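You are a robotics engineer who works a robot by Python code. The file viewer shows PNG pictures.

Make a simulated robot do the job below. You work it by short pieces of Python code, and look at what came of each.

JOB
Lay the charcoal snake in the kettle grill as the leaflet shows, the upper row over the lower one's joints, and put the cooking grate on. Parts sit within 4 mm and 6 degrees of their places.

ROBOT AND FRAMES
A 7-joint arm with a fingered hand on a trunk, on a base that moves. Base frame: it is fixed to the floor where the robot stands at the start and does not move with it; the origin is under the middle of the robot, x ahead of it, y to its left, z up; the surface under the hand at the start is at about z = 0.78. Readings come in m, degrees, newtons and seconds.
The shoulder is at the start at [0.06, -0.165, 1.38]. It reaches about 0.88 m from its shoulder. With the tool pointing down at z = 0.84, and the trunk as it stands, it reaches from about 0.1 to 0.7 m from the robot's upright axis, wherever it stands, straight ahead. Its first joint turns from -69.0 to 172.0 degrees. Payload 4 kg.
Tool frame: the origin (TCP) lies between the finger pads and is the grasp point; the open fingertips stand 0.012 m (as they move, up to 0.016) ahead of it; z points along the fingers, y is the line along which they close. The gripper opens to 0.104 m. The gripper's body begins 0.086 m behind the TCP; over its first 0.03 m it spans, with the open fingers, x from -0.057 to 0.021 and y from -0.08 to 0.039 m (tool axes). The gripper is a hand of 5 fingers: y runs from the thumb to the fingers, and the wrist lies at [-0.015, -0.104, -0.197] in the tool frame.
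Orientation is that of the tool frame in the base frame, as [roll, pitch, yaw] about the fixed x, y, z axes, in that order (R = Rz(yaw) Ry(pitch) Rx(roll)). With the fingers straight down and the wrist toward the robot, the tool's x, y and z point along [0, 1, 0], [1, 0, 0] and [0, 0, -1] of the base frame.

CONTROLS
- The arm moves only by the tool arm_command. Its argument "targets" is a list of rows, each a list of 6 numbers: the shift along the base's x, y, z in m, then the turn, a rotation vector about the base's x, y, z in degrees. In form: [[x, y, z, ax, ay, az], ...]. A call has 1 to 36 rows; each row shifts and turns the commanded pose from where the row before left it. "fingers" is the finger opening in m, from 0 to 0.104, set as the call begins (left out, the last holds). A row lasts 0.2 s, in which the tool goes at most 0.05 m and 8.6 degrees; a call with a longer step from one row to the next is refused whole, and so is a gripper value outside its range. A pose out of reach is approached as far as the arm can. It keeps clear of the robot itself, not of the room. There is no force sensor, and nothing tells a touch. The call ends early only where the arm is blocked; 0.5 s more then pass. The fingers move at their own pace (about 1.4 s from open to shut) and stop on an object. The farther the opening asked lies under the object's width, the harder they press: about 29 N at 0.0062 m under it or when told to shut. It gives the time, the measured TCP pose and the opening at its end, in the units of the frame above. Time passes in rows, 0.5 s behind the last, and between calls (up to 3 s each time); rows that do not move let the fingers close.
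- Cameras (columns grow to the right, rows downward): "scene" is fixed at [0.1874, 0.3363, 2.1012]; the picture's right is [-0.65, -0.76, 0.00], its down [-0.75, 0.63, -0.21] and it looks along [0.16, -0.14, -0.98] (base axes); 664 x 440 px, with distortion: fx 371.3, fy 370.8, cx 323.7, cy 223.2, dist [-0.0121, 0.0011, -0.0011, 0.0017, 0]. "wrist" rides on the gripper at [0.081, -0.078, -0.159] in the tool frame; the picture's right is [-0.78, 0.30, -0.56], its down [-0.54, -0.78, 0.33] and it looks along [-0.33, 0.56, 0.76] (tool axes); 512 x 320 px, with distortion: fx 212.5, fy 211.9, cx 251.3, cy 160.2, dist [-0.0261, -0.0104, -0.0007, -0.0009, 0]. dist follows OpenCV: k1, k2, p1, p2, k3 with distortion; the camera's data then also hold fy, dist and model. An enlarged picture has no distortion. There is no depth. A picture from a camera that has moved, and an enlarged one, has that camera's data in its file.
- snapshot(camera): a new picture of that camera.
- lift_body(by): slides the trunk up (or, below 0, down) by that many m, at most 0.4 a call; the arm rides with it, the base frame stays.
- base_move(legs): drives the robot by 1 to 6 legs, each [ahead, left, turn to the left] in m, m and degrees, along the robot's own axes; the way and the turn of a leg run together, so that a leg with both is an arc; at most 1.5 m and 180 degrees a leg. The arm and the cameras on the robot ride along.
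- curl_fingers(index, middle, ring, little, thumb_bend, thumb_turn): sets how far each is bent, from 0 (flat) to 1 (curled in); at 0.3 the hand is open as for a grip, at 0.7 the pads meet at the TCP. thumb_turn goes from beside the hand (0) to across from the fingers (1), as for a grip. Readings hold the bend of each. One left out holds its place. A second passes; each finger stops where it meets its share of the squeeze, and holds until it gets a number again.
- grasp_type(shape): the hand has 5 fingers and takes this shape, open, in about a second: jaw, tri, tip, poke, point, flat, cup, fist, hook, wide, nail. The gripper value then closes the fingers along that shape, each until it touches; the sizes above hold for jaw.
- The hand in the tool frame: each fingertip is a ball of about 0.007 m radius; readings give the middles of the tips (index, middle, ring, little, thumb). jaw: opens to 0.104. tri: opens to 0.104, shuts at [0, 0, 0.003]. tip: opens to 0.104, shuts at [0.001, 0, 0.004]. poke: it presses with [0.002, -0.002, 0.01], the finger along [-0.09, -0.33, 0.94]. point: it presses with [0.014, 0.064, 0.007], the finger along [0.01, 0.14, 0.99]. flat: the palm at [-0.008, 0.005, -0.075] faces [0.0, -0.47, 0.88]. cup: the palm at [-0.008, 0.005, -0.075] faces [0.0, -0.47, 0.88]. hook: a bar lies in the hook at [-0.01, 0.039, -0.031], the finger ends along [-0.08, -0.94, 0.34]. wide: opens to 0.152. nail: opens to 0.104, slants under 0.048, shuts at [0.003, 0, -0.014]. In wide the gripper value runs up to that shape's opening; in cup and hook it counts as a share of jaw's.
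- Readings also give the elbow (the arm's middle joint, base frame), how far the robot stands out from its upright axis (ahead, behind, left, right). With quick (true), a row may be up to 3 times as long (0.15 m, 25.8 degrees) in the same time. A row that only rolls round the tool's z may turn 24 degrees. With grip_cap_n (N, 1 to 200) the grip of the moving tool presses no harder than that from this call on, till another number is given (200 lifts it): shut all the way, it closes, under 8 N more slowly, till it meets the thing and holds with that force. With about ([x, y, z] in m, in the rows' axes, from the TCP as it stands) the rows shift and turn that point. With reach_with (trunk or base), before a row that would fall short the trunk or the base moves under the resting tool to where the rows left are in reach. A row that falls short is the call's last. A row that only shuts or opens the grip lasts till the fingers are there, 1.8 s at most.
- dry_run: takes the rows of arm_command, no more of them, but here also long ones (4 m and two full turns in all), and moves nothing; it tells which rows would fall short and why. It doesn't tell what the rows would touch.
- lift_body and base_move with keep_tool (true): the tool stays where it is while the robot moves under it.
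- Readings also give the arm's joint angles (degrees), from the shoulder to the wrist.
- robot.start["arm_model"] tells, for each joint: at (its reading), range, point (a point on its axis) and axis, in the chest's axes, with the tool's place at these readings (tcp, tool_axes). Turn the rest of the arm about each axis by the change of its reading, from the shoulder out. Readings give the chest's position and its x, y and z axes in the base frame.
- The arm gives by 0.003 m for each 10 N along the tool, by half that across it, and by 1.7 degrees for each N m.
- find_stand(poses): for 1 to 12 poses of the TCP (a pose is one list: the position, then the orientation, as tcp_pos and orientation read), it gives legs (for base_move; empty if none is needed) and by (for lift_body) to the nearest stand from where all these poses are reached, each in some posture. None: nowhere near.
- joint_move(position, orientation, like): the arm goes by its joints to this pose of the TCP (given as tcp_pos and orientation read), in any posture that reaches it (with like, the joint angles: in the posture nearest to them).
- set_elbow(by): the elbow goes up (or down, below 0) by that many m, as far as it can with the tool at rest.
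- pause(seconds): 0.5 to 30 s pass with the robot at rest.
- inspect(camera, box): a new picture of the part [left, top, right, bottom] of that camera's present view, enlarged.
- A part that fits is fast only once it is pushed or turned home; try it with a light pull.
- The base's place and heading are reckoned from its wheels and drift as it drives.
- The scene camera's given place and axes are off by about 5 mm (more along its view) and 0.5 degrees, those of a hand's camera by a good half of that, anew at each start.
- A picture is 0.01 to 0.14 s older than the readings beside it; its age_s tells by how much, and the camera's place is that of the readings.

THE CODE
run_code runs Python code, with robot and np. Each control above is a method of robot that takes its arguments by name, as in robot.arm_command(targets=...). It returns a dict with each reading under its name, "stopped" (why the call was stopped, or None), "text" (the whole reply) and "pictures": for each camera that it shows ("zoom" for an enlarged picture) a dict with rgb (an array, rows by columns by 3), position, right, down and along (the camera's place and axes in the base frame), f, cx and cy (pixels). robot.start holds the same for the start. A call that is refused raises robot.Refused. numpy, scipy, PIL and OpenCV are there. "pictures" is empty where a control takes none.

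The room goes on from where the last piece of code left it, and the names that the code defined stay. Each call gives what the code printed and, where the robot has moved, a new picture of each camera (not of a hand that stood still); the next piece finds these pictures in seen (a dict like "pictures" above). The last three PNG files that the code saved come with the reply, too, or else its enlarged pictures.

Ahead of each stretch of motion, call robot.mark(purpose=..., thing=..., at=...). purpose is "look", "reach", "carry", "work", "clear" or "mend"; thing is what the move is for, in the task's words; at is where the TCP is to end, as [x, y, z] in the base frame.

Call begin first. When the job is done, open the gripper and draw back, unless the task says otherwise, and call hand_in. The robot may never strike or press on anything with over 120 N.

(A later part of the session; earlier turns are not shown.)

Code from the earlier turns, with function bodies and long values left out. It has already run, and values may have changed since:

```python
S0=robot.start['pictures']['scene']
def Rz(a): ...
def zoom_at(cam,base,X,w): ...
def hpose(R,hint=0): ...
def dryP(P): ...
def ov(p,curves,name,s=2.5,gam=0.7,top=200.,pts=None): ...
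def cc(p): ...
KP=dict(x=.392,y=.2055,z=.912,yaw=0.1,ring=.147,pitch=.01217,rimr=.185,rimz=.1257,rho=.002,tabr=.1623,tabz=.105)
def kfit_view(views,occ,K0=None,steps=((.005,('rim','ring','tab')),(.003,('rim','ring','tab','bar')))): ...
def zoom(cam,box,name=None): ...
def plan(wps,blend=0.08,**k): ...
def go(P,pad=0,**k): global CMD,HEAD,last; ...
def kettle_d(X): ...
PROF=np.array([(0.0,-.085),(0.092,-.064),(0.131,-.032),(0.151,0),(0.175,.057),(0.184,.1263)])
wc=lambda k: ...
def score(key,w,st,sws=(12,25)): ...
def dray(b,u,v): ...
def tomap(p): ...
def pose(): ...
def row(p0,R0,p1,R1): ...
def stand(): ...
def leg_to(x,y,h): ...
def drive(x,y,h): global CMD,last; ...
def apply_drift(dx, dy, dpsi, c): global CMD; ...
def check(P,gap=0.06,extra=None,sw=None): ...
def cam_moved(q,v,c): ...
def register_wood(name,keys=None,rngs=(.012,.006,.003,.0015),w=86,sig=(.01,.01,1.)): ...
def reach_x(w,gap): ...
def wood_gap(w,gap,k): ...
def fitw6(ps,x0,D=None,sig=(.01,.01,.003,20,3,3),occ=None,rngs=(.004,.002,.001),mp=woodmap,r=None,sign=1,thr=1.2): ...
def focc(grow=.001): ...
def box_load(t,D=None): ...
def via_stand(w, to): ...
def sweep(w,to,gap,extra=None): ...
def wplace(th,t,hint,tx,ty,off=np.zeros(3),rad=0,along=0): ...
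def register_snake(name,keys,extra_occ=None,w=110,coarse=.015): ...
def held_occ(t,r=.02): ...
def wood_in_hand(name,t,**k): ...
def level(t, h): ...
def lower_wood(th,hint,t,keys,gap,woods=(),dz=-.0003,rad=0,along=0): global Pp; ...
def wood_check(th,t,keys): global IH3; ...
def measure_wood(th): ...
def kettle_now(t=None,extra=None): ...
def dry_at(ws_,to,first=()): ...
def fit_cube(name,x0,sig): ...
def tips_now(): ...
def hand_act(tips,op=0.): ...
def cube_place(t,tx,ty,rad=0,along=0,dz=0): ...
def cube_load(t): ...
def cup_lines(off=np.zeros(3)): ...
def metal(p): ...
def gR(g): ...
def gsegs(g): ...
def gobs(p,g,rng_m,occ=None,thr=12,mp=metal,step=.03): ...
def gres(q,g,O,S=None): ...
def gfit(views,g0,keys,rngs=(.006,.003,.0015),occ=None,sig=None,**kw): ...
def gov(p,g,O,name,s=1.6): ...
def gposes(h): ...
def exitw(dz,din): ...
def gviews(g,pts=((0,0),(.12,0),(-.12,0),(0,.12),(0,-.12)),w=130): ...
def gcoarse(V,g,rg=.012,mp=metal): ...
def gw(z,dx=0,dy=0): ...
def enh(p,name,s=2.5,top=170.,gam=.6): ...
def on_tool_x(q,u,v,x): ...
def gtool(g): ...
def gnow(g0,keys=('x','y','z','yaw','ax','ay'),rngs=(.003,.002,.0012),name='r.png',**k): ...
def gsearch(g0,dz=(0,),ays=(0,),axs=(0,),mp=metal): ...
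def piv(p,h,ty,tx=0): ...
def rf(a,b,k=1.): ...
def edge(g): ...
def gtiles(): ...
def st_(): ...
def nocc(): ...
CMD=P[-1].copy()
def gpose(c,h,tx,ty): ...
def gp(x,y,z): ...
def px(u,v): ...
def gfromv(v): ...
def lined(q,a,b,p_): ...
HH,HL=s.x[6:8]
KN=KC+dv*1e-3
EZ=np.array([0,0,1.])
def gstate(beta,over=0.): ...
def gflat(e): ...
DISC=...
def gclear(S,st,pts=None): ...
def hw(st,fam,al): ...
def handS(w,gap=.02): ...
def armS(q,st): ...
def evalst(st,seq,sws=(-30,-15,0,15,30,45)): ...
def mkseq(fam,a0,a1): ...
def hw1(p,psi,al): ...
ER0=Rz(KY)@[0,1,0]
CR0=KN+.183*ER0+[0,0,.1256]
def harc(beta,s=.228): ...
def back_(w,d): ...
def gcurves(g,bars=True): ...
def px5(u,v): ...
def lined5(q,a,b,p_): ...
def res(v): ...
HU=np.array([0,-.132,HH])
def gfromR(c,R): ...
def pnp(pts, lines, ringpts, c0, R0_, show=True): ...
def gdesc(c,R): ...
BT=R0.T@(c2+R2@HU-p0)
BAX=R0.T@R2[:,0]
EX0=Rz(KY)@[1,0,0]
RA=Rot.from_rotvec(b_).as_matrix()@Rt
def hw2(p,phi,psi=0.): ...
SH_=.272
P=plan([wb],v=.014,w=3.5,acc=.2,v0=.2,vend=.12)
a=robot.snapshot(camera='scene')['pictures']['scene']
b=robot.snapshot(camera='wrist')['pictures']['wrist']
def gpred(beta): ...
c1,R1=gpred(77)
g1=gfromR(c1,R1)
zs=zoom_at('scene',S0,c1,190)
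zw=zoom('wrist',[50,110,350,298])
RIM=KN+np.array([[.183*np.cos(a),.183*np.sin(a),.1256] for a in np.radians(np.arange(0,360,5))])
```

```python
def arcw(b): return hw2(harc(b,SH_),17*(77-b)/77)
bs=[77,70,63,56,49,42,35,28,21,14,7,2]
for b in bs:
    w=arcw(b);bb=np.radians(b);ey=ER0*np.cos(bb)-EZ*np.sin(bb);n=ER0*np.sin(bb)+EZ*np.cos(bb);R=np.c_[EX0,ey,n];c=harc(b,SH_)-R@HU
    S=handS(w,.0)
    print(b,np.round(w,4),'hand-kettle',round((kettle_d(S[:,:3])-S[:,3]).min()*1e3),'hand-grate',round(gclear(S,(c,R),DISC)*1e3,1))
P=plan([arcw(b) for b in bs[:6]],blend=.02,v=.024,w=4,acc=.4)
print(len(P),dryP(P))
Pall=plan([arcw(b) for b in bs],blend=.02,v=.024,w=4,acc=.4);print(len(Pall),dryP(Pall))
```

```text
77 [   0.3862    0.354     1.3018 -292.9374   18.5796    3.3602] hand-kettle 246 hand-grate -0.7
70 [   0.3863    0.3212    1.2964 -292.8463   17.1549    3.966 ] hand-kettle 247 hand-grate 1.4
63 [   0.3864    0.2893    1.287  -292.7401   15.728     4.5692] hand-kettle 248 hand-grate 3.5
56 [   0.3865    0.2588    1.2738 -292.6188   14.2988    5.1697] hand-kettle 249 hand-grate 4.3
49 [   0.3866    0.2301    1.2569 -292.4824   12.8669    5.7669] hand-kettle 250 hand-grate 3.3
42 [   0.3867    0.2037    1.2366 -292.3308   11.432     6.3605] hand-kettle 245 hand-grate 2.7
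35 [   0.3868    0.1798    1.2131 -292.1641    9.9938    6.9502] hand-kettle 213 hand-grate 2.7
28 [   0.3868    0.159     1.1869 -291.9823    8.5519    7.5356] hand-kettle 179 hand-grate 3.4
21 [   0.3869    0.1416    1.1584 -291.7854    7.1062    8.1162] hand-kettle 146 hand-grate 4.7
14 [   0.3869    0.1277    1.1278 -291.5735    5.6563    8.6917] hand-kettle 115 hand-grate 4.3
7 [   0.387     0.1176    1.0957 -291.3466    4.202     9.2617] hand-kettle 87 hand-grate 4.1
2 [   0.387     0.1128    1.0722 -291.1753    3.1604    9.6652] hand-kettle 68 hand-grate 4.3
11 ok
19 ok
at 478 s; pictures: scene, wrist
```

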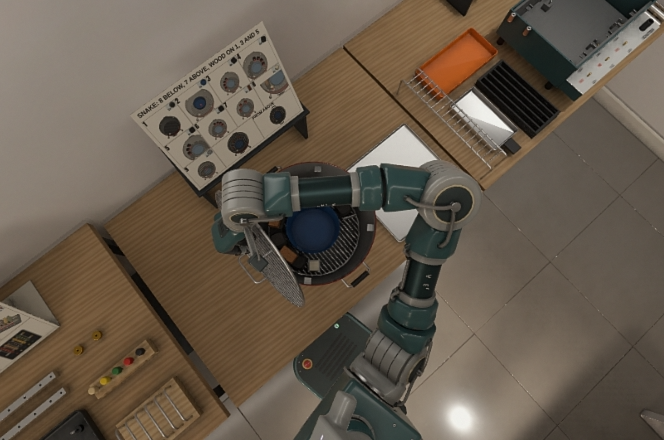

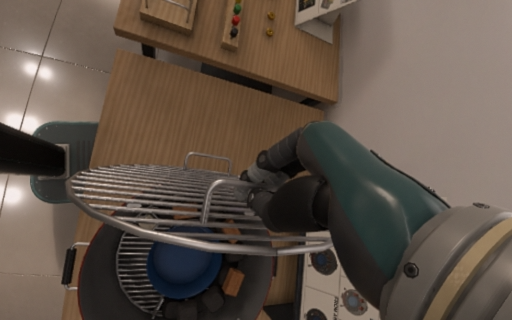

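```python
P=plan([arcw(b) for b in [77,70,63,56,49,42,37]],blend=.02,v=.024,w=4,acc=.3,v0=.25)
go(P,pad=1);st_()
c1,R1=gpred(37);gdesc(c1,R1);g1=gfromR(c1,R1)
zs=zoom_at('scene',S0,c1,220);zw=robot.snapshot(camera='wrist')['pictures']['wrist'];zw=zoom('wrist',[30,20,430,270])
ov(cc(zs),gcurves(g1,False)+[RIM],'a.png',2,.8,200)
ov(cc(zw),gcurves(g1,False)+[RIM],'b.png',2.5,.8,220)
```

```text
t 480.8 pose [   0.3862    0.1862    1.2181 -292.107    10.4784    6.7282] gap 0.0001 q [ 140   84 -122  105  -61   88  149] err [-0.6 -0.2 -2.   0.1  0.1 -0.1] 13 rows 
    480.8 gap 0.0001 tips [9.3 2.7 3.4] [-8.7 -2.2 -0.1] [ 0.7  6.3 -2.3] dist-gap -6.1 [0.71, 0.73, 1.0, 1.0, 0.78, 1.0]
centre [0.3899 0.2806 1.1263] bar axis [1.    0.005 0.   ] yaw 0.3 slope 37.0
handle [0.3903 0.1972 1.2349] in tool mm [  2.3   8.6 -18.5] axis in tool [-0.918  0.355 -0.176]
to kettle mm -3.9 at [-0.034  0.136  0.   ] lowest z 1.0221
at 481 s; pictures: scene, wrist, a.png, b.png
```

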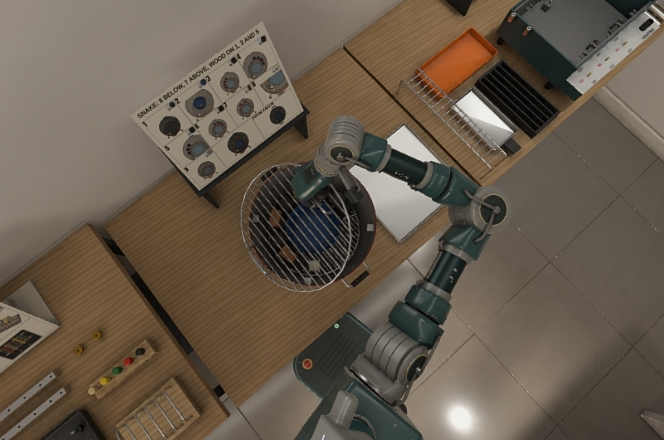

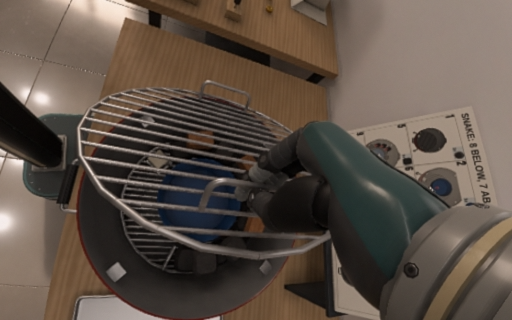

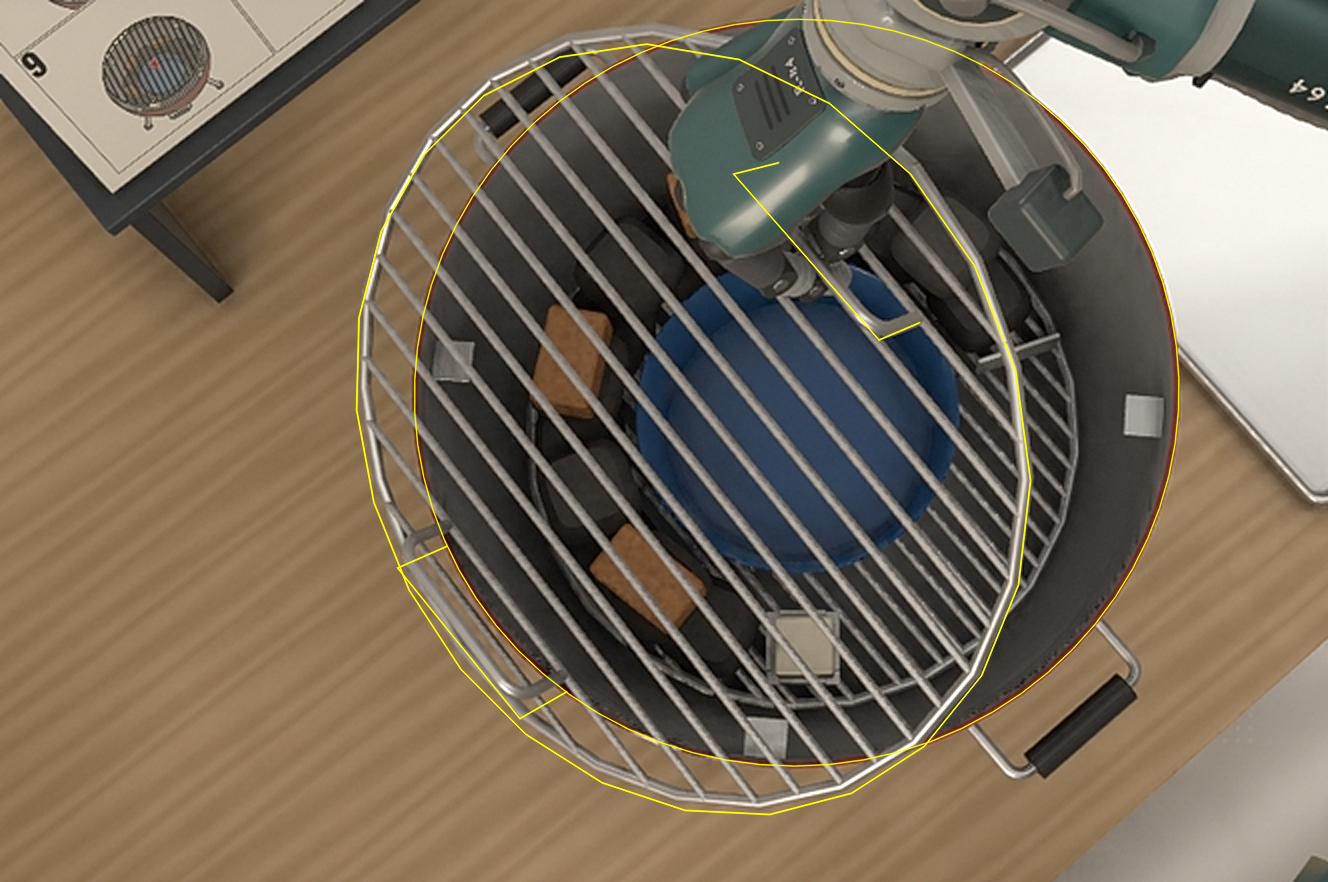

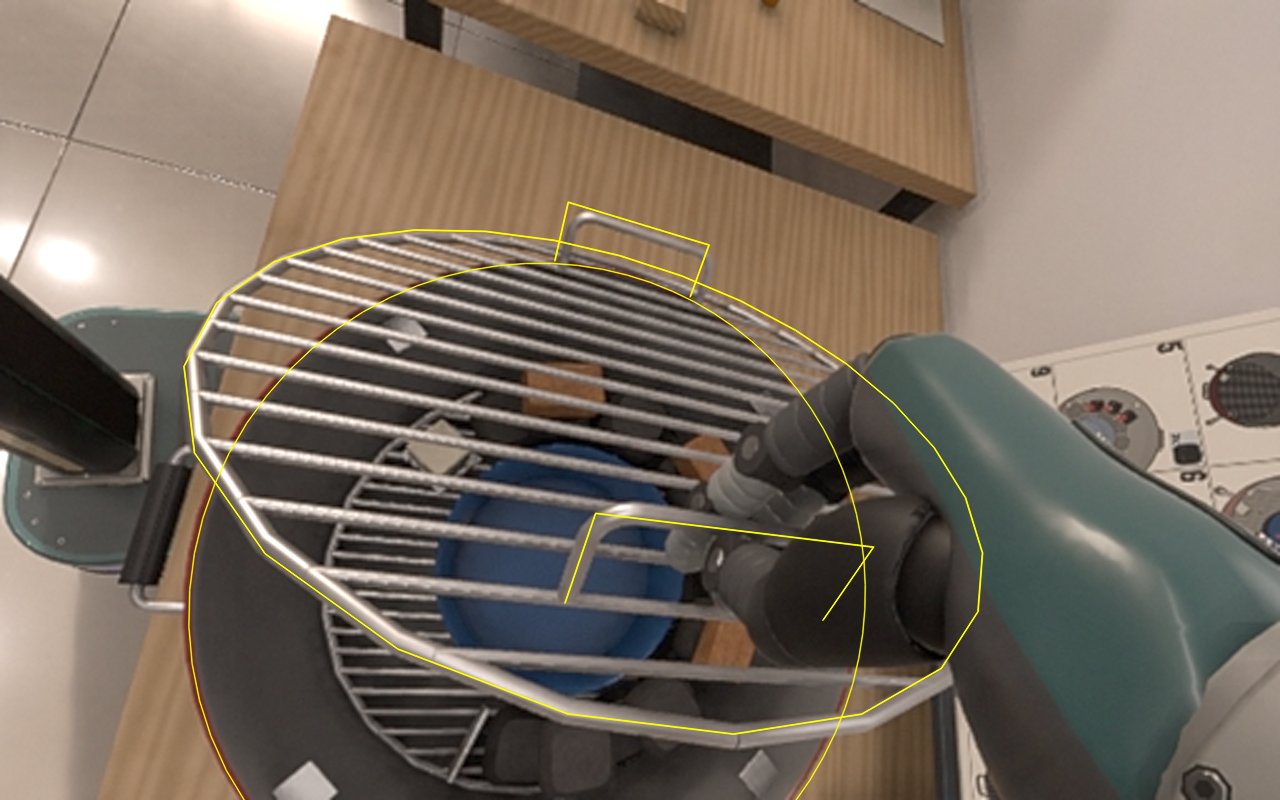

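```python
qs,qw=cc(zs),cc(zw)
pts=[(qs,2,[HL,.132,0],(447,528)),(qs,2,[-HL,.132,0],(563,678)),(qs,2,[-HL,-.132,0],(917,318)),(qw,2.5,[-HL,-.132,0],(570,598)),(qw,2.5,[-HL,.132,0],(563,259)),(qw,2.5,[HL,.132,0],(700,297))]
rp=[(qs,2,p) for p in [(575,38),(657,27),(493,80),(432,138),(390,215),(368,310),(368,400),(757,803),(840,783),(915,742),(977,672),(1014,588),(1025,475),(1012,362),(975,258)]]+[(qw,2.5,p) for p in [(194,358),(203,445),(265,540),(400,640),(570,712),(738,740),(230,297)]]
c2,R2=pnp(pts,[],rp,c1,R1);gdesc(c2,R2)
g2,m,OO=gfit([zs,zw],gfromR(c2,R2),('x','y','z','yaw','ax','ay'),(.002,.0012),nocc(),step=.02);print(m,[len(o) for o in OO])
c2,R2=np.array([g2[k] for k in 'xyz']),gR(g2);gdesc(c2,R2)
ov(qs,gcurves(g2)+[RIM],'a.png',2,.8,200)
ov(qw,gcurves(g2)+[RIM],'b.png',2.5,.8,220)
```

```text
res [ 1.2 -0.5  0.2 -1.   0.7 -0.4  0.4  1.9  0.5  3.4 -0.8  4.   1.3  2.   0.7  0.1  0.4  0.8  1.5  0.8  1.9  0.2  1.8  2.3  0.2  0.9  1.5  0.9  0.3  0.1  1.
  0.6  0.1  1.4]
centre [0.3935 0.2774 1.1289] bar axis [ 1.    -0.026 -0.007] yaw -1.5 slope 38.2
handle [0.3921 0.1963 1.2392] in tool mm [  0.8   7.6 -22.9] axis in tool [-0.93   0.327 -0.165]
to kettle mm -3.1 at [0.051 0.136 0.   ] lowest z 1.0219
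0.11 [59, 33]
centre [0.3942 0.2765 1.1285] bar axis [ 1.    -0.026 -0.002] yaw -1.5 slope 38.4
handle [0.3924 0.1958 1.2391] in tool mm [  0.3   7.2 -22.8] axis in tool [-0.93   0.326 -0.17 ]
to kettle mm -2.4 at [0.051 0.136 0.   ] lowest z 1.0211
at 481 s; pictures: a.png, b.png
```

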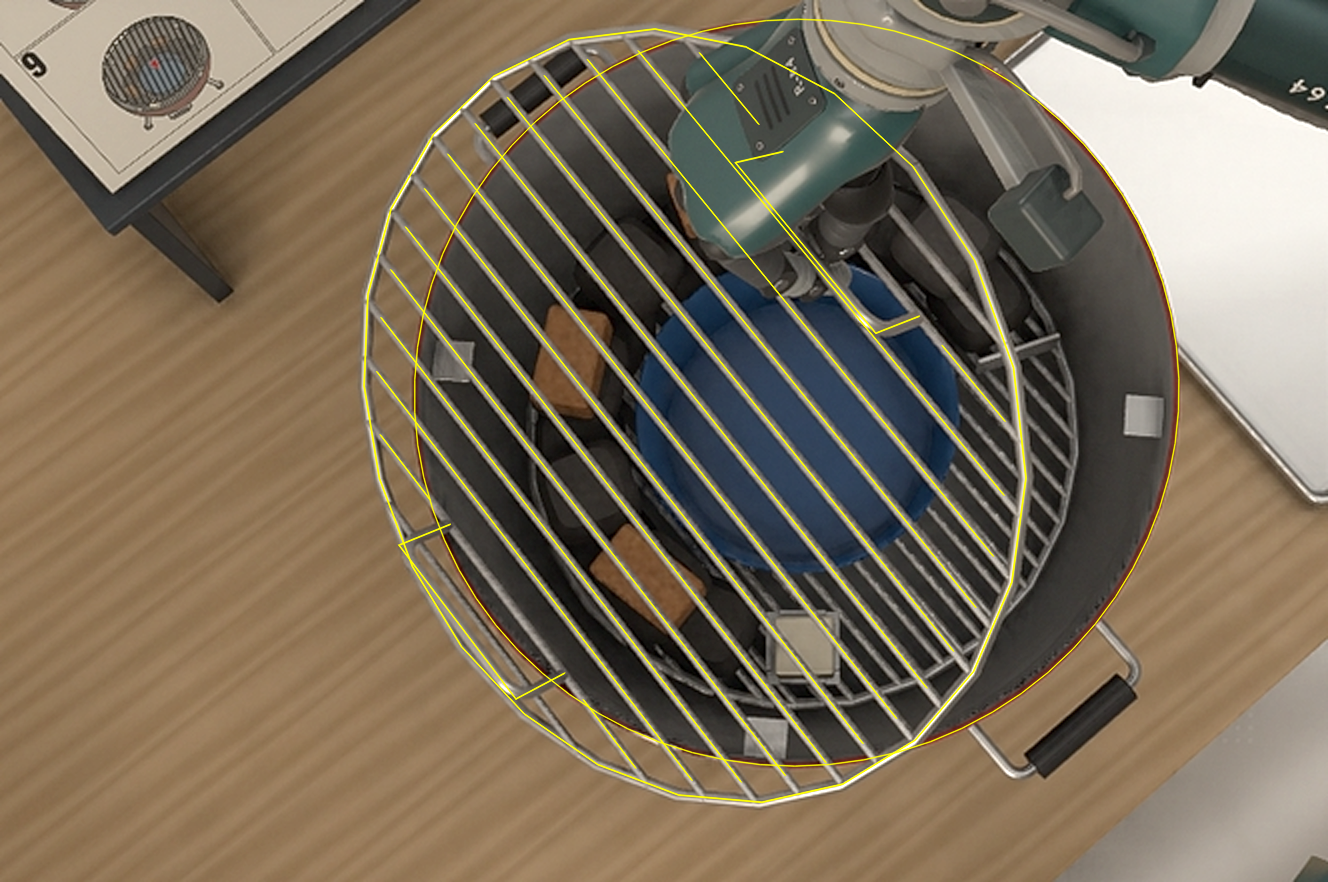

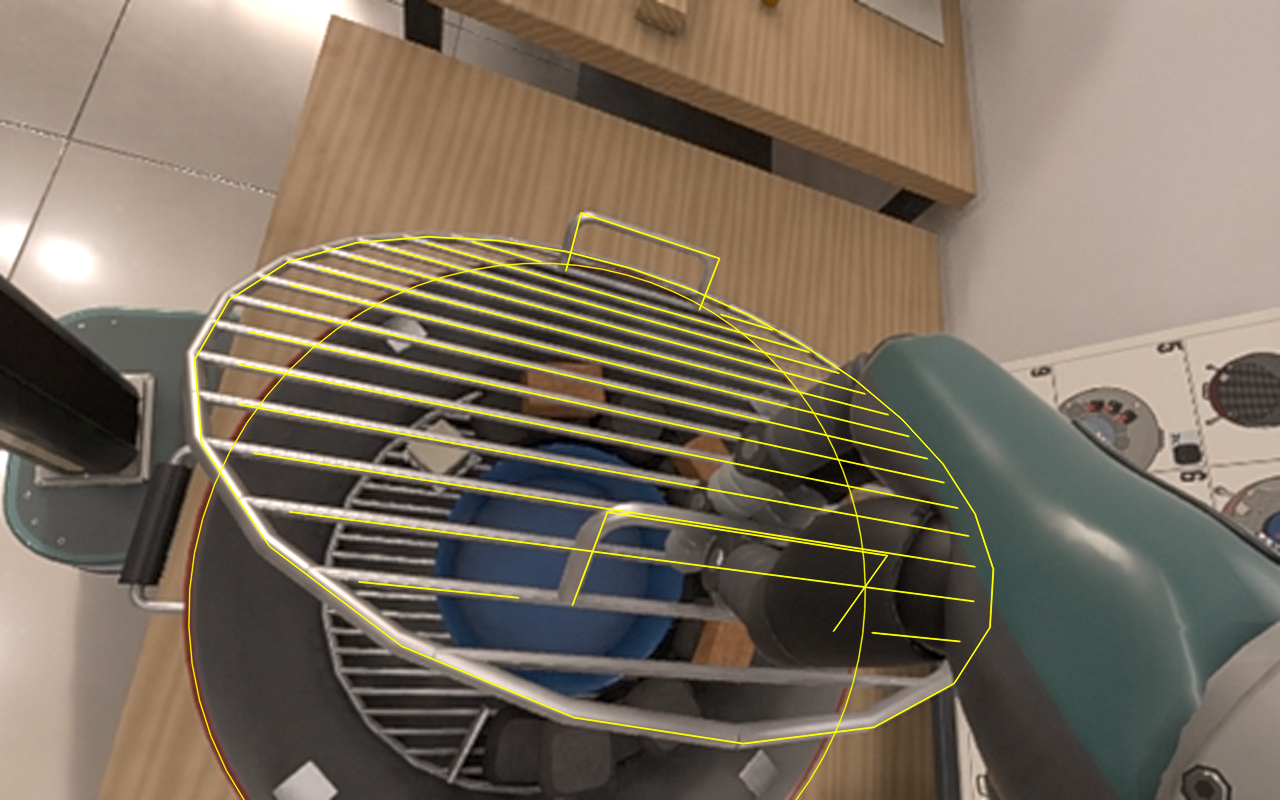

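```python
def arcw2(b): w=arcw(b).copy();w[0]-=.001*(37-b)/37;return w
P=plan([arcw2(b) for b in [31,25,19,13,7,0]],blend=.02,v=.022,w=4,acc=.3,v0=.3,vend=.15)
print(len(P),dryP(P))
go(P,pad=1);st_()
c1,R1=gpred(0);gdesc(c1,R1);g1=gfromR(c1,R1)
zs=zoom_at('scene',S0,KN+[0,.02,.12],230);zw=robot.snapshot(camera='wrist')['pictures']['wrist'];zw=zoom('wrist',[0,0,448,280])
ov(cc(zs),gcurves(g1,False)+[RIM],'a.png',2,.8,200)
ov(cc(zw),gcurves(g1,False)+[RIM],'b.png',2.5,.8,220)
```

```text
12 ok
t 483.3 pose [   0.3858    0.1115    1.0627 -291.0999    2.6308    9.6298] gap 0.0001 q [ 123   96 -127   97  -60   75  122] err [-0.1  0.   0.1  0.  -0.1 -0.2] 12 rows 
    483.3 gap 0.0001 tips [9.3 2.7 3.4] [-9.3 -3.5 -0.2] [ 2.   6.2 -2.5] dist-gap -6.7 [0.71, 0.73, 1.0, 1.0, 0.78, 1.0]
centre [0.3897 0.252  1.0443] bar axis [1.    0.003 0.004] yaw 0.2 slope 0.2
handle [0.3899 0.12   1.0809] in tool mm [  2.3   8.6 -18.5] axis in tool [-0.918  0.355 -0.176]
to kettle mm -4.2 at [-0.169  0.027  0.   ] lowest z 1.0436
at 483 s; pictures: scene, wrist, a.png, b.png
```

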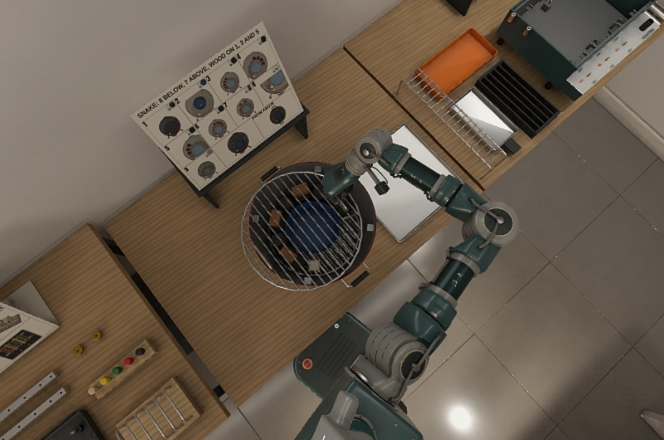

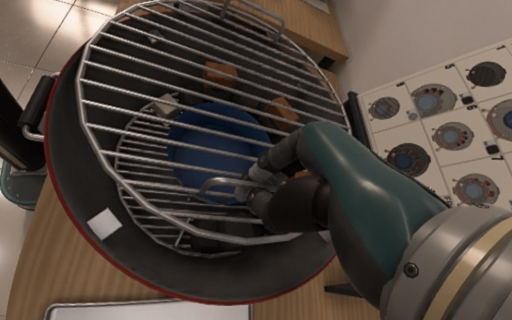

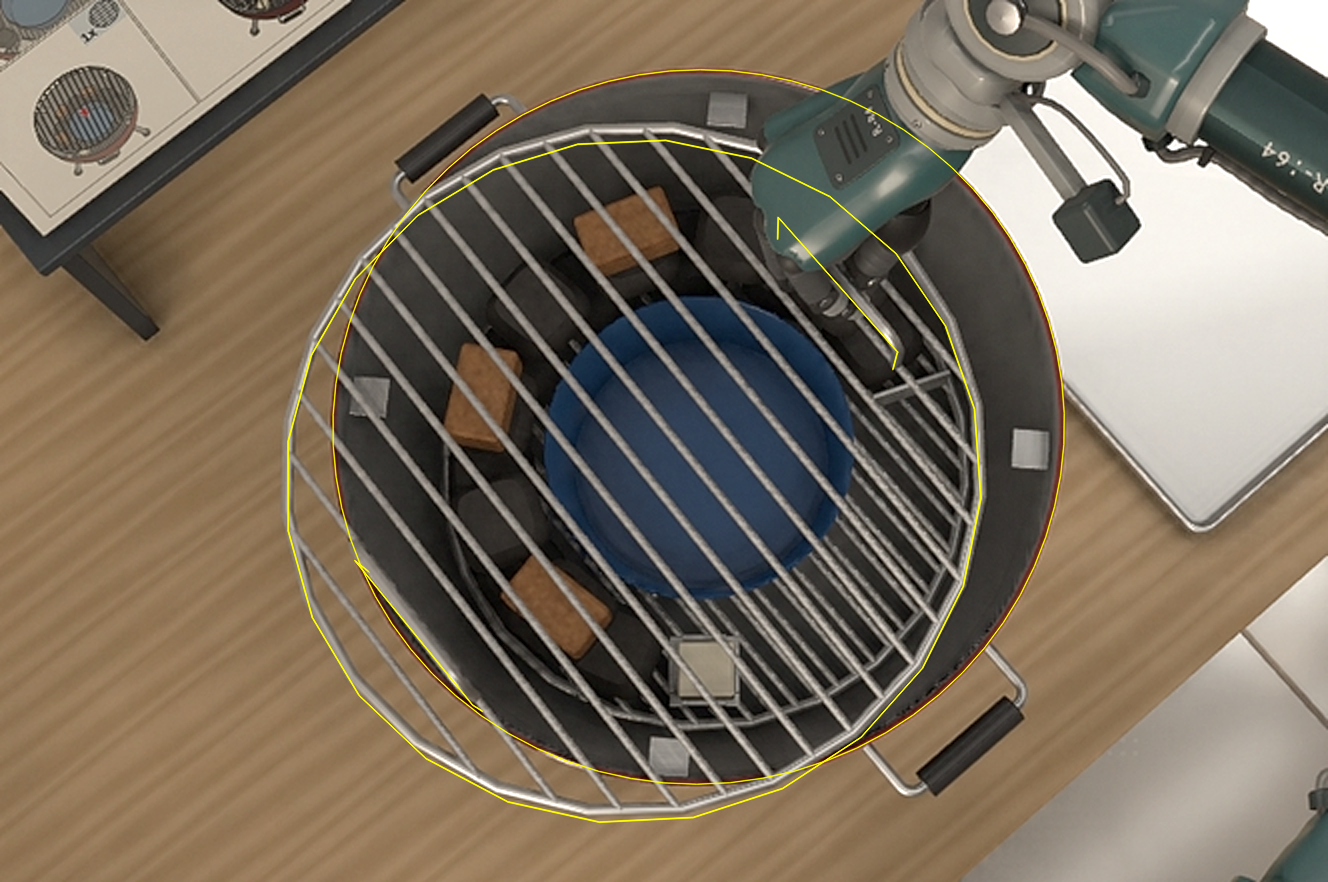

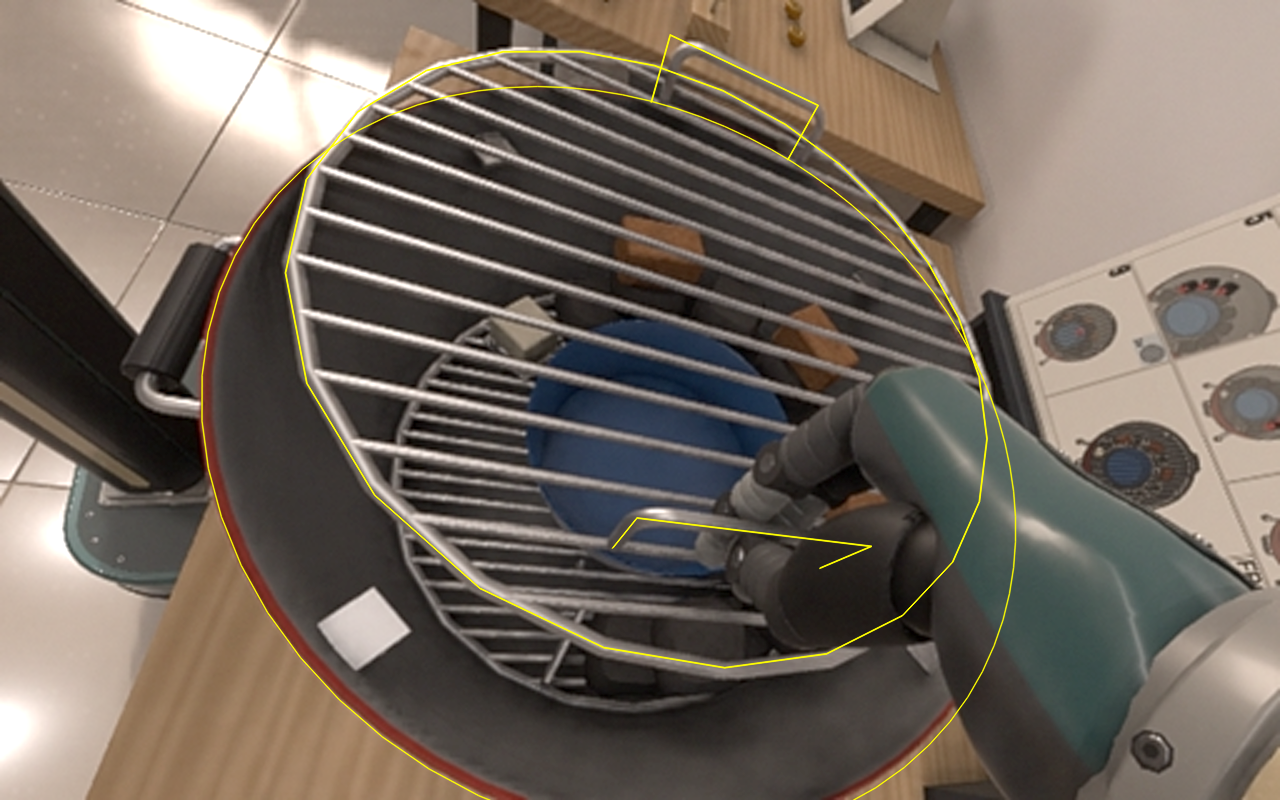

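```python
qs,qw=cc(zs),cc(zw)
g0=dict(g1,x=.394,y=.2495,z=1.047,yaw=-1.5,ax=-.8,ay=0)
for views,keys in (([zs],('x','y','yaw')),([zs],('x','y','z','yaw')),([zw],('x','y','z','yaw','ax','ay')),([zs,zw],('x','y','z','yaw','ax','ay'))):
    g2,m,OO=gfit(views,g0,keys,(.004,.002,.0012),nocc(),step=.02);print(m,[len(o) for o in OO],{k:round(float(g2[k]),4) for k in keys})
    c2,R2=np.array([g2[k] for k in 'xyz']),gR(g2);gdesc(c2,R2)
ov(qs,gcurves(g2)+[RIM],'a.png',2,.8,200)
ov(qw,gcurves(g2)+[RIM],'b.png',2.5,.8,220)
```

```text
0.11 [52] {'x': 0.3939, 'y': 0.2489, 'yaw': -1.5168}
centre [0.3939 0.2489 1.047 ] bar axis [ 1.    -0.026  0.   ] yaw -1.5 slope 0.8
handle [0.3905 0.1174 1.0854] in tool mm [  1.7   6.2 -23.1] axis in tool [-0.929  0.328 -0.173]
to kettle mm -3.3 at [0.051 0.136 0.   ] lowest z 1.0446
0.09 [52] {'x': 0.3937, 'y': 0.2488, 'z': 1.0478, 'yaw': -1.4798}
centre [0.3937 0.2488 1.0478] bar axis [ 1.    -0.026  0.   ] yaw -1.5 slope 0.8
handle [0.3903 0.1174 1.0862] in tool mm [  1.9   6.1 -23.8] axis in tool [-0.929  0.328 -0.173]
to kettle mm -2.5 at [0.051 0.136 0.   ] lowest z 1.0454
0.15 [31] {'x': 0.3933, 'y': 0.2497, 'z': 1.0468, 'yaw': -1.5141, 'ax': -0.8431, 'ay': 0.3919}
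centre [0.3933 0.2497 1.0468] bar axis [ 1.    -0.026 -0.006] yaw -1.5 slope 0.9
handle [0.39   0.1183 1.0854] in tool mm [  2.4   6.9 -23. ] axis in tool [-0.93   0.328 -0.166]
to kettle mm -3.9 at [0.051 0.136 0.   ] lowest z 1.0441
0.13 [52, 31] {'x': 0.3939, 'y': 0.2489, 'z': 1.0476, 'yaw': -1.5009, 'ax': -0.9478, 'ay': 0.5272}
centre [0.3939 0.2489 1.0476] bar axis [ 1.    -0.026 -0.009] yaw -1.5 slope 1.1
handle [0.3908 0.1175 1.0864] in tool mm [  1.6   6.3 -24.1] axis in tool [-0.93   0.328 -0.164]
to kettle mm -3.5 at [0.051 0.136 0.   ] lowest z 1.0443
at 483 s; pictures: a.png, b.png
```

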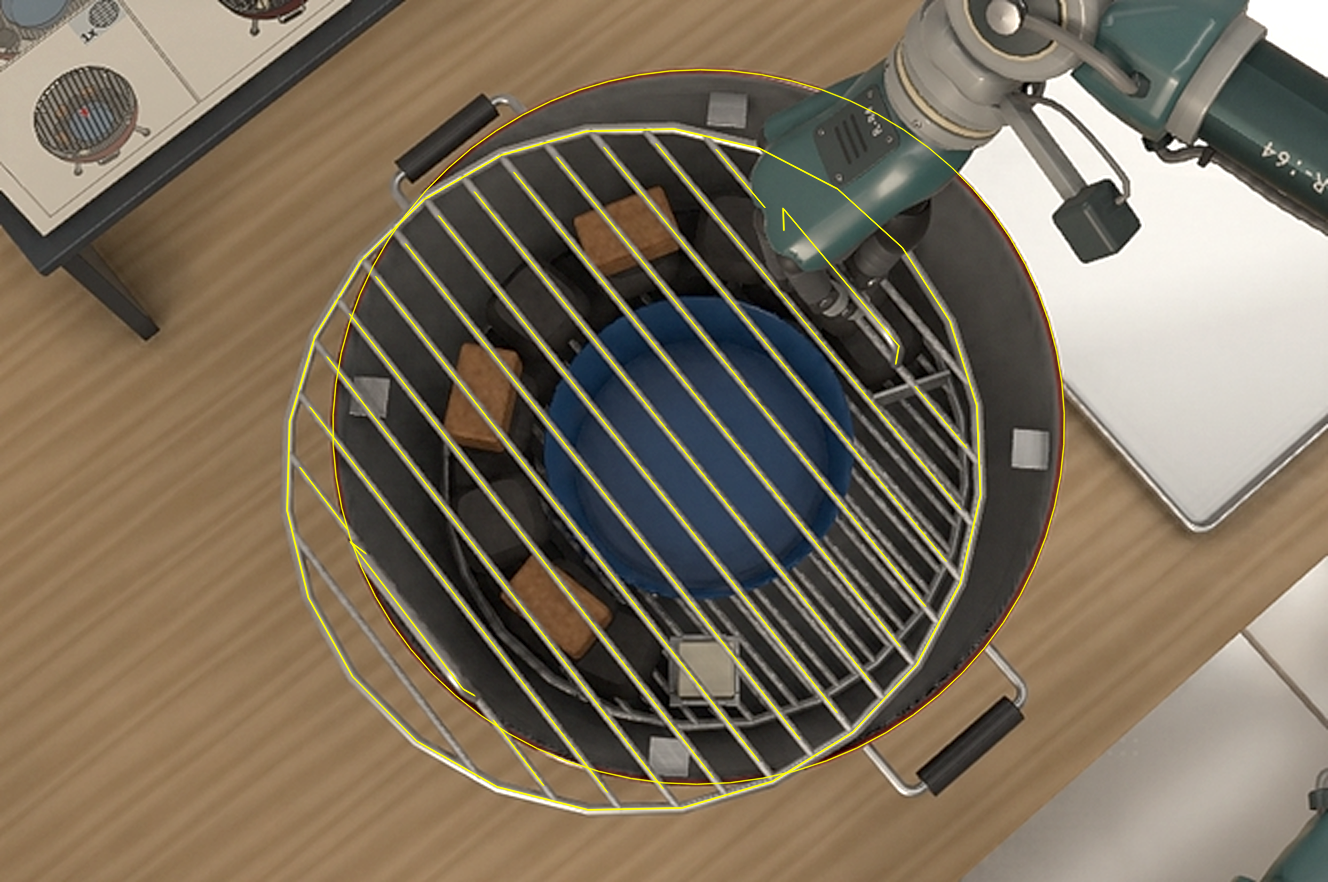

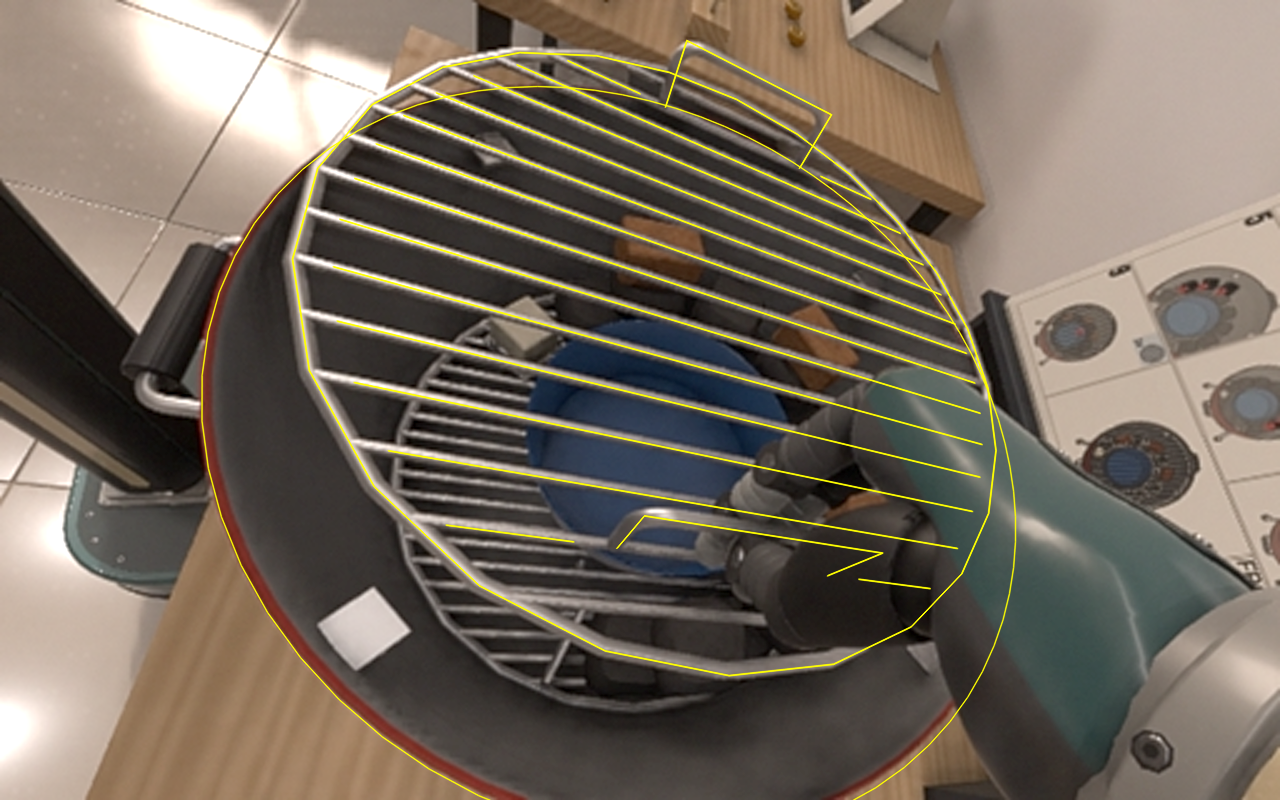

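```python
print(np.round(PROF,4))
print({k:(round(float(v),4) if np.isscalar(v) else v) for k,v in KP.items()})
p0,R0=pose();occ=nocc()
K1,dv,m,k=kfit_view([zs],occ,dict(KP,x=KN[0],y=KN[1],z=KN[2]),steps=((.003,('rim','tab')),(.002,('rim','tab'))));print(dv,m,k)
K1,dv,m,k=kfit_view([zw],occ,dict(KP,x=KN[0],y=KN[1],z=KN[2]),steps=((.004,('rim','tab')),(.003,('rim','tab'))));print(dv,m,k)
H0=np.array([.3905,.1175,1.0855]);B1=R0.T@(H0-p0);RB=R0.copy()
def hw3(d,psi=0.):
    R=Rz(psi)@RB;return np.r_[H0+np.array(d)-R@B1,hpose(R,-291)]
print(hw3([0,0,0]),CMD)
wps=[hw3([.0001,-.008,-.0055],.3),hw3([.0004,-.030,-.009],1.3),hw3([.0005,-.0395,-.013],1.6),hw3([.0005,-.040,-.021],1.6)]
P=plan(wps,blend=.005,v=.006,w=1,acc=.4,v0=.4,vend=.3);print(len(P),dryP(P));print(P)
for w in wps:
    S=handS(w,.0);print(round((kettle_d(S[:,:3])-S[:,3]).min()*1e3))
```

```text
[[ 0.     -0.085 ]
 [ 0.092  -0.064 ]
 [ 0.131  -0.032 ]
 [ 0.151   0.    ]
 [ 0.175   0.057 ]
 [ 0.184   0.1263]]
{'x': 0.3907, 'y': 0.2098, 'z': 0.9177, 'yaw': 0.1817, 'ring': 0.1453, 'pitch': 0.012, 'rimr': 0.183, 'rimz': 0.1253, 'rho': 0.002, 'tabr': 0.1602, 'tabz': 0.1045}
[ 0.5  0.1 -0.8] 0.03 200
[-0.6  2.4 -1.6] 0.24 123
[   0.3858    0.1115    1.0627 -291.0999    2.6308    9.6298] [   0.386     0.1115    1.0626 -291.1046    2.743     9.8258]
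11 ok
[[   0.386     0.1115    1.0626 -291.1046    2.743     9.8258]
 [   0.386     0.1086    1.0607 -290.9964    2.7031    9.7562]
 [   0.386     0.1039    1.058  -290.8106    2.6497    9.663 ]
 [   0.3861    0.0983    1.0564 -290.5685    2.6308    9.6298]
 [   0.3862    0.0926    1.0555 -290.3089    2.6308    9.6298]
 [   0.3863    0.0869    1.0546 -290.0494    2.6308    9.6298]
 [   0.3864    0.0812    1.0533 -289.8103    2.6308    9.6298]
 [   0.3865    0.0758    1.0513 -289.6239    2.6308    9.6298]
 [   0.3865    0.0722    1.0478 -289.5169    2.6308    9.6298]
 [   0.3865    0.0715    1.0441 -289.4999    2.6308    9.6298]
 [   0.3865    0.0713    1.0417 -289.4999    2.6308    9.6298]]
51
32
22
17
at 483 s; pictures: scene, wrist
```

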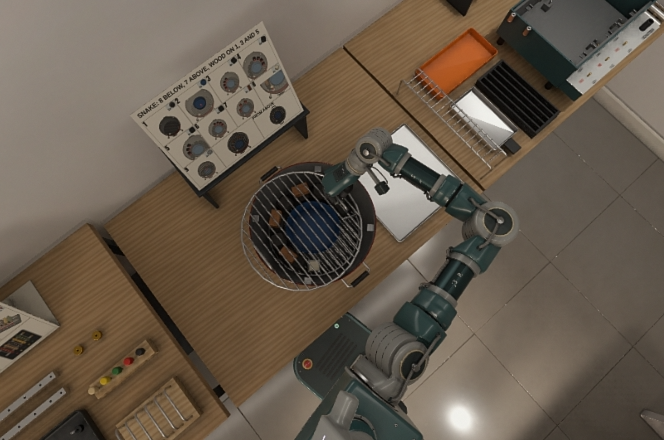

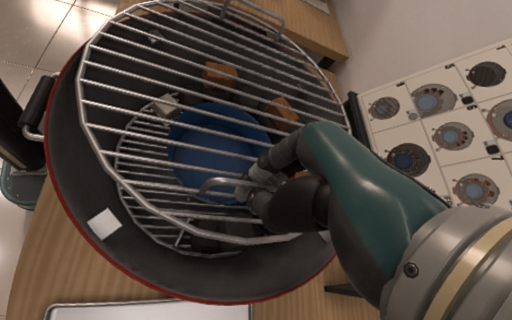

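```python
go(P,pad=1);st_()
g0=dict(g2,x=KN[0],y=KN[1],z=KN[2]+.108,yaw=0,ax=-.3,ay=0)
zs=zoom_at('scene',S0,KN+[0,.0,.12],220);zw=robot.snapshot(camera='wrist')['pictures']['wrist'];zw=zoom('wrist',[0,0,448,280])
qs,qw=cc(zs),cc(zw)
ov(qs,gcurves(g0,False)+[RIM],'a.png',2,.8,200)
ov(qw,gcurves(g0,False)+[RIM],'b.png',2.5,.8,220)
```

```text
t 485.6 pose [   0.3868    0.0705    1.0412 -289.7516    2.7922    9.8331] gap 0.0001 q [ 120   95 -128   89  -57   76  112] err [ 0.3 -0.8 -0.5 -0.3  0.2  0.2] 11 rows 
    485.6 gap 0.0001 tips [9.3 2.7 3.4] [-9.3 -3.5 -0.2] [ 2.   6.2 -2.5] dist-gap -6.7 [0.71, 0.73, 1.0, 1.0, 0.78, 1.0]
at 486 s; pictures: scene, wrist, a.png, b.png
```

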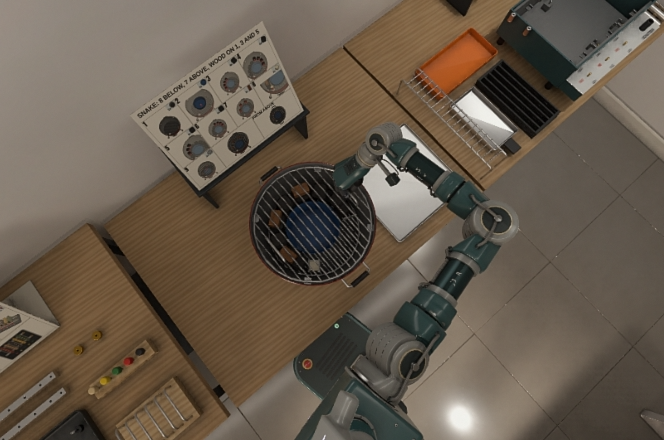

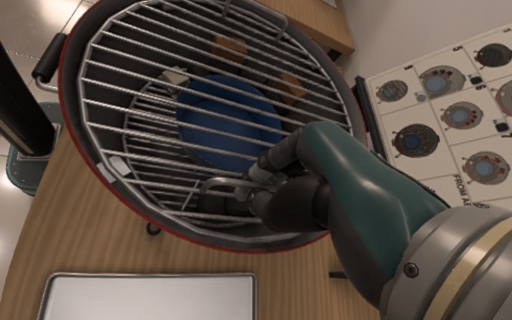

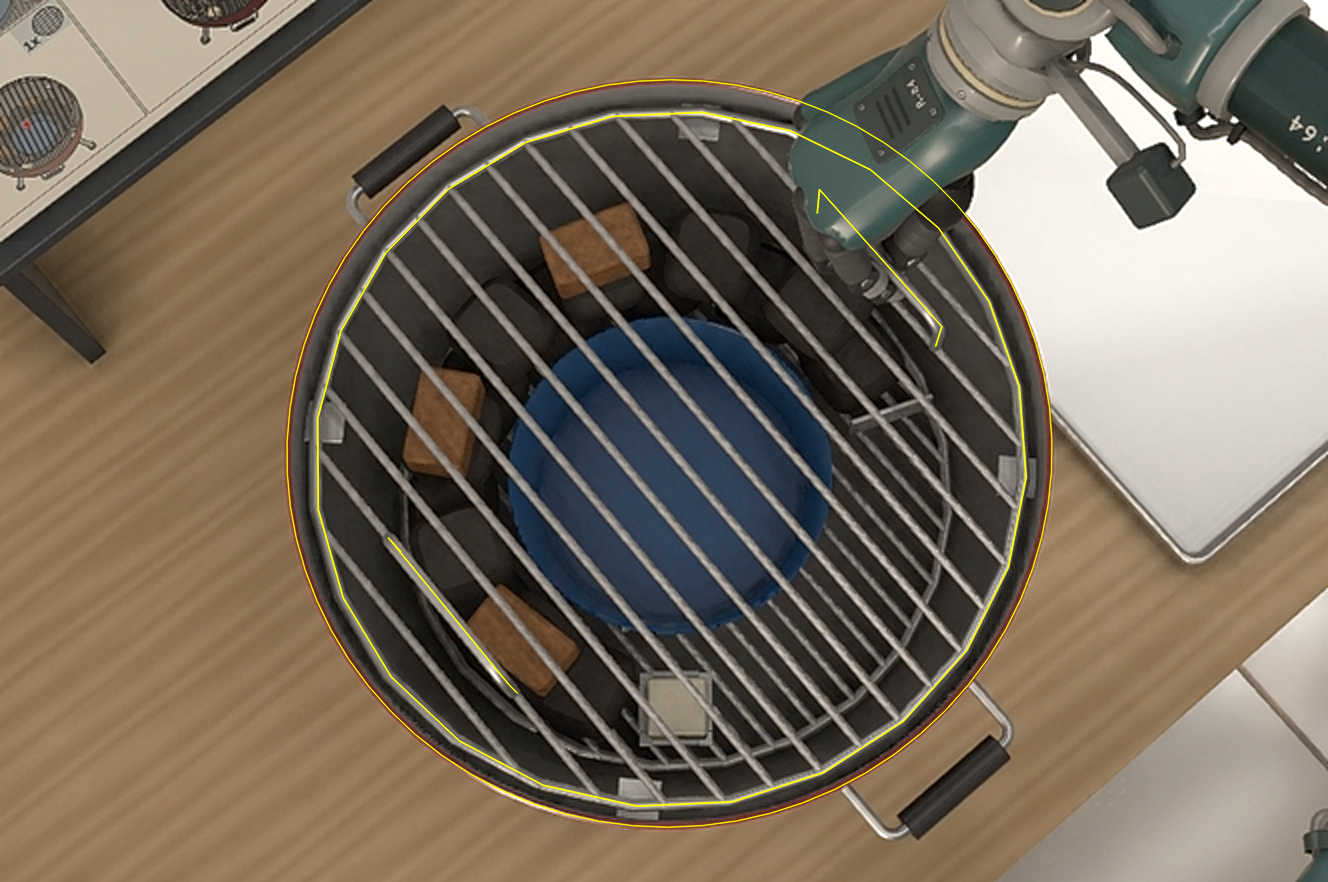

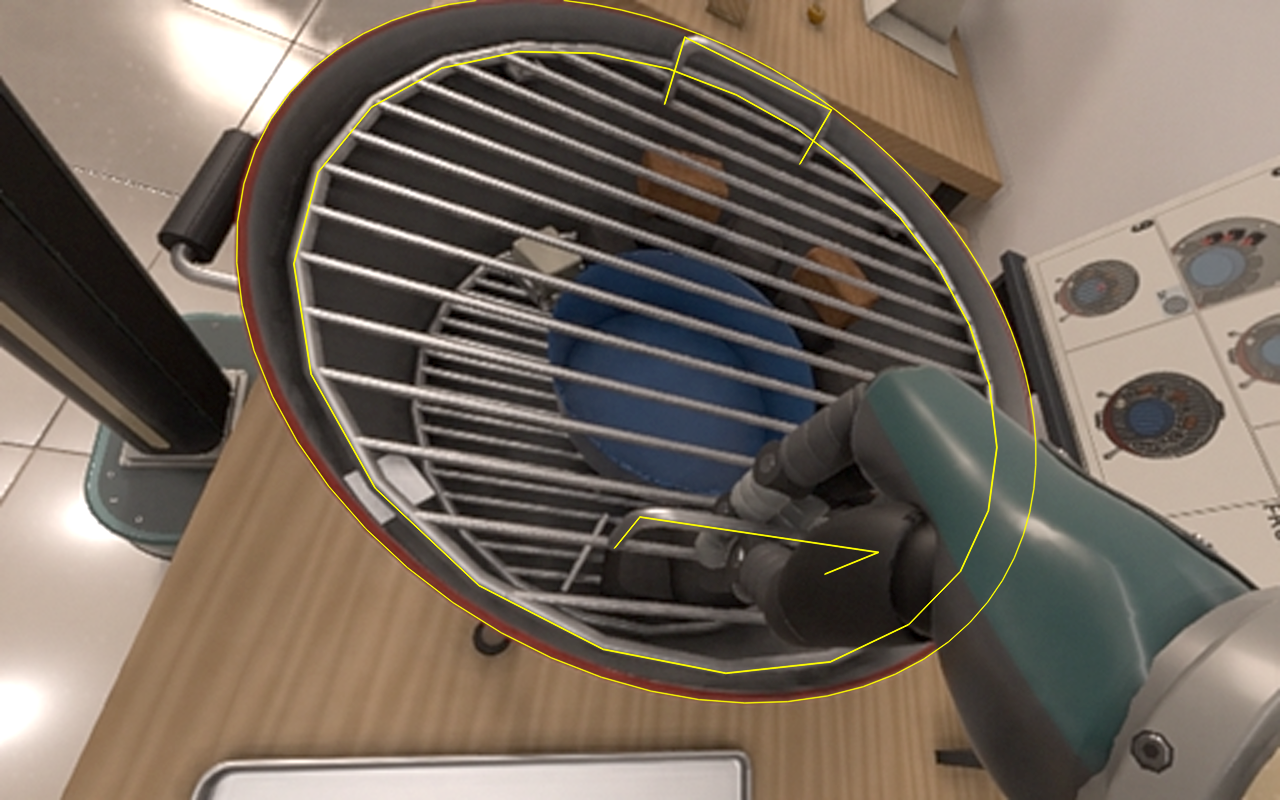

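```python
for views,keys in (([zs],('x','y','yaw')),([zs],('x','y','z','yaw')),([zw],('x','y','z','yaw','ax','ay')),([zs,zw],('x','y','z','yaw','ax','ay'))):
    g3,m,OO=gfit(views,g0,keys,(.003,.002,.0012),nocc(),step=.02);print(m,[len(o) for o in OO],{k:round(float(g3[k]),4) for k in keys})
    c3,R3=np.array([g3[k] for k in 'xyz']),gR(g3);gdesc(c3,R3)
occ=nocc()
K1,dv,m,k=kfit_view([zs],occ,dict(KP,x=KN[0],y=KN[1],z=KN[2]),steps=((.003,('rim',)),(.002,('rim',))));print(dv,m,k)
K1,dv,m,k=kfit_view([zw],occ,dict(KP,x=KN[0],y=KN[1],z=KN[2]),steps=((.004,('rim',)),(.003,('rim',))));print(dv,m,k)
z1=zoom('wrist',[220,150,380,250]);enh(z1,'a.png',2.5,170,.6)
z2=zoom('wrist',[110,150,210,212]);enh(z2,'b.png',2,200,.7)
z3=zoom_at('scene',S0,pose()[0],70);enh(z3,'c.png',1.6,170,.6)
```

```text
0.09 [28] {'x': 0.3908, 'y': 0.2095, 'yaw': -0.3102}
centre [0.3908 0.2095 1.0256] bar axis [ 1.    -0.005  0.   ] yaw -0.3 slope 0.3
handle [0.3901 0.0777 1.0629] in tool mm [  3.    6.9 -21.9] axis in tool [-0.929  0.325 -0.177]
to kettle mm -4.2 at [0.115 0.128 0.   ] lowest z 1.0247
0.05 [27] {'x': 0.3908, 'y': 0.2097, 'z': 1.0268, 'yaw': -0.3033}
centre [0.3908 0.2097 1.0268] bar axis [ 1.    -0.005  0.   ] yaw -0.3 slope 0.3
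handle [0.3901 0.0779 1.0641] in tool mm [  3.2   6.9 -23. ] axis in tool [-0.929  0.325 -0.177]
to kettle mm -3.4 at [-0.173  0.     0.   ] lowest z 1.0259
0.09 [22] {'x': 0.3916, 'y': 0.2103, 'z': 1.0253, 'yaw': -1.5847, 'ax': 0.1403, 'ay': -0.9669}
centre [0.3916 0.2103 1.0253] bar axis [ 0.999 -0.028  0.017] yaw -1.6 slope 1.0
handle [0.3874 0.0782 1.0615] in tool mm [  5.5   6.5 -20. ] axis in tool [-0.933  0.303 -0.194]
to kettle mm -3.5 at [-0.119  0.119  0.   ] lowest z 1.0223
0.07 [30, 21] {'x': 0.3953, 'y': 0.2096, 'z': 1.0263, 'yaw': -0.3651, 'ax': -0.3078, 'ay': 0.3516}
centre [0.3953 0.2096 1.0263] bar axis [ 1.    -0.006 -0.006] yaw -0.4 slope 0.5
handle [0.3947 0.0778 1.0637] in tool mm [ -1.1   8.4 -23.4] axis in tool [-0.93   0.324 -0.171]
to kettle mm -5.0 at [0.17  0.024 0.   ] lowest z 1.0249
[ 0.3  0.1 -0.5] 0.04 166
[ 0.2  1.1 -1.1] 0.05 123
at 486 s; pictures: a.png, b.png, c.png
```

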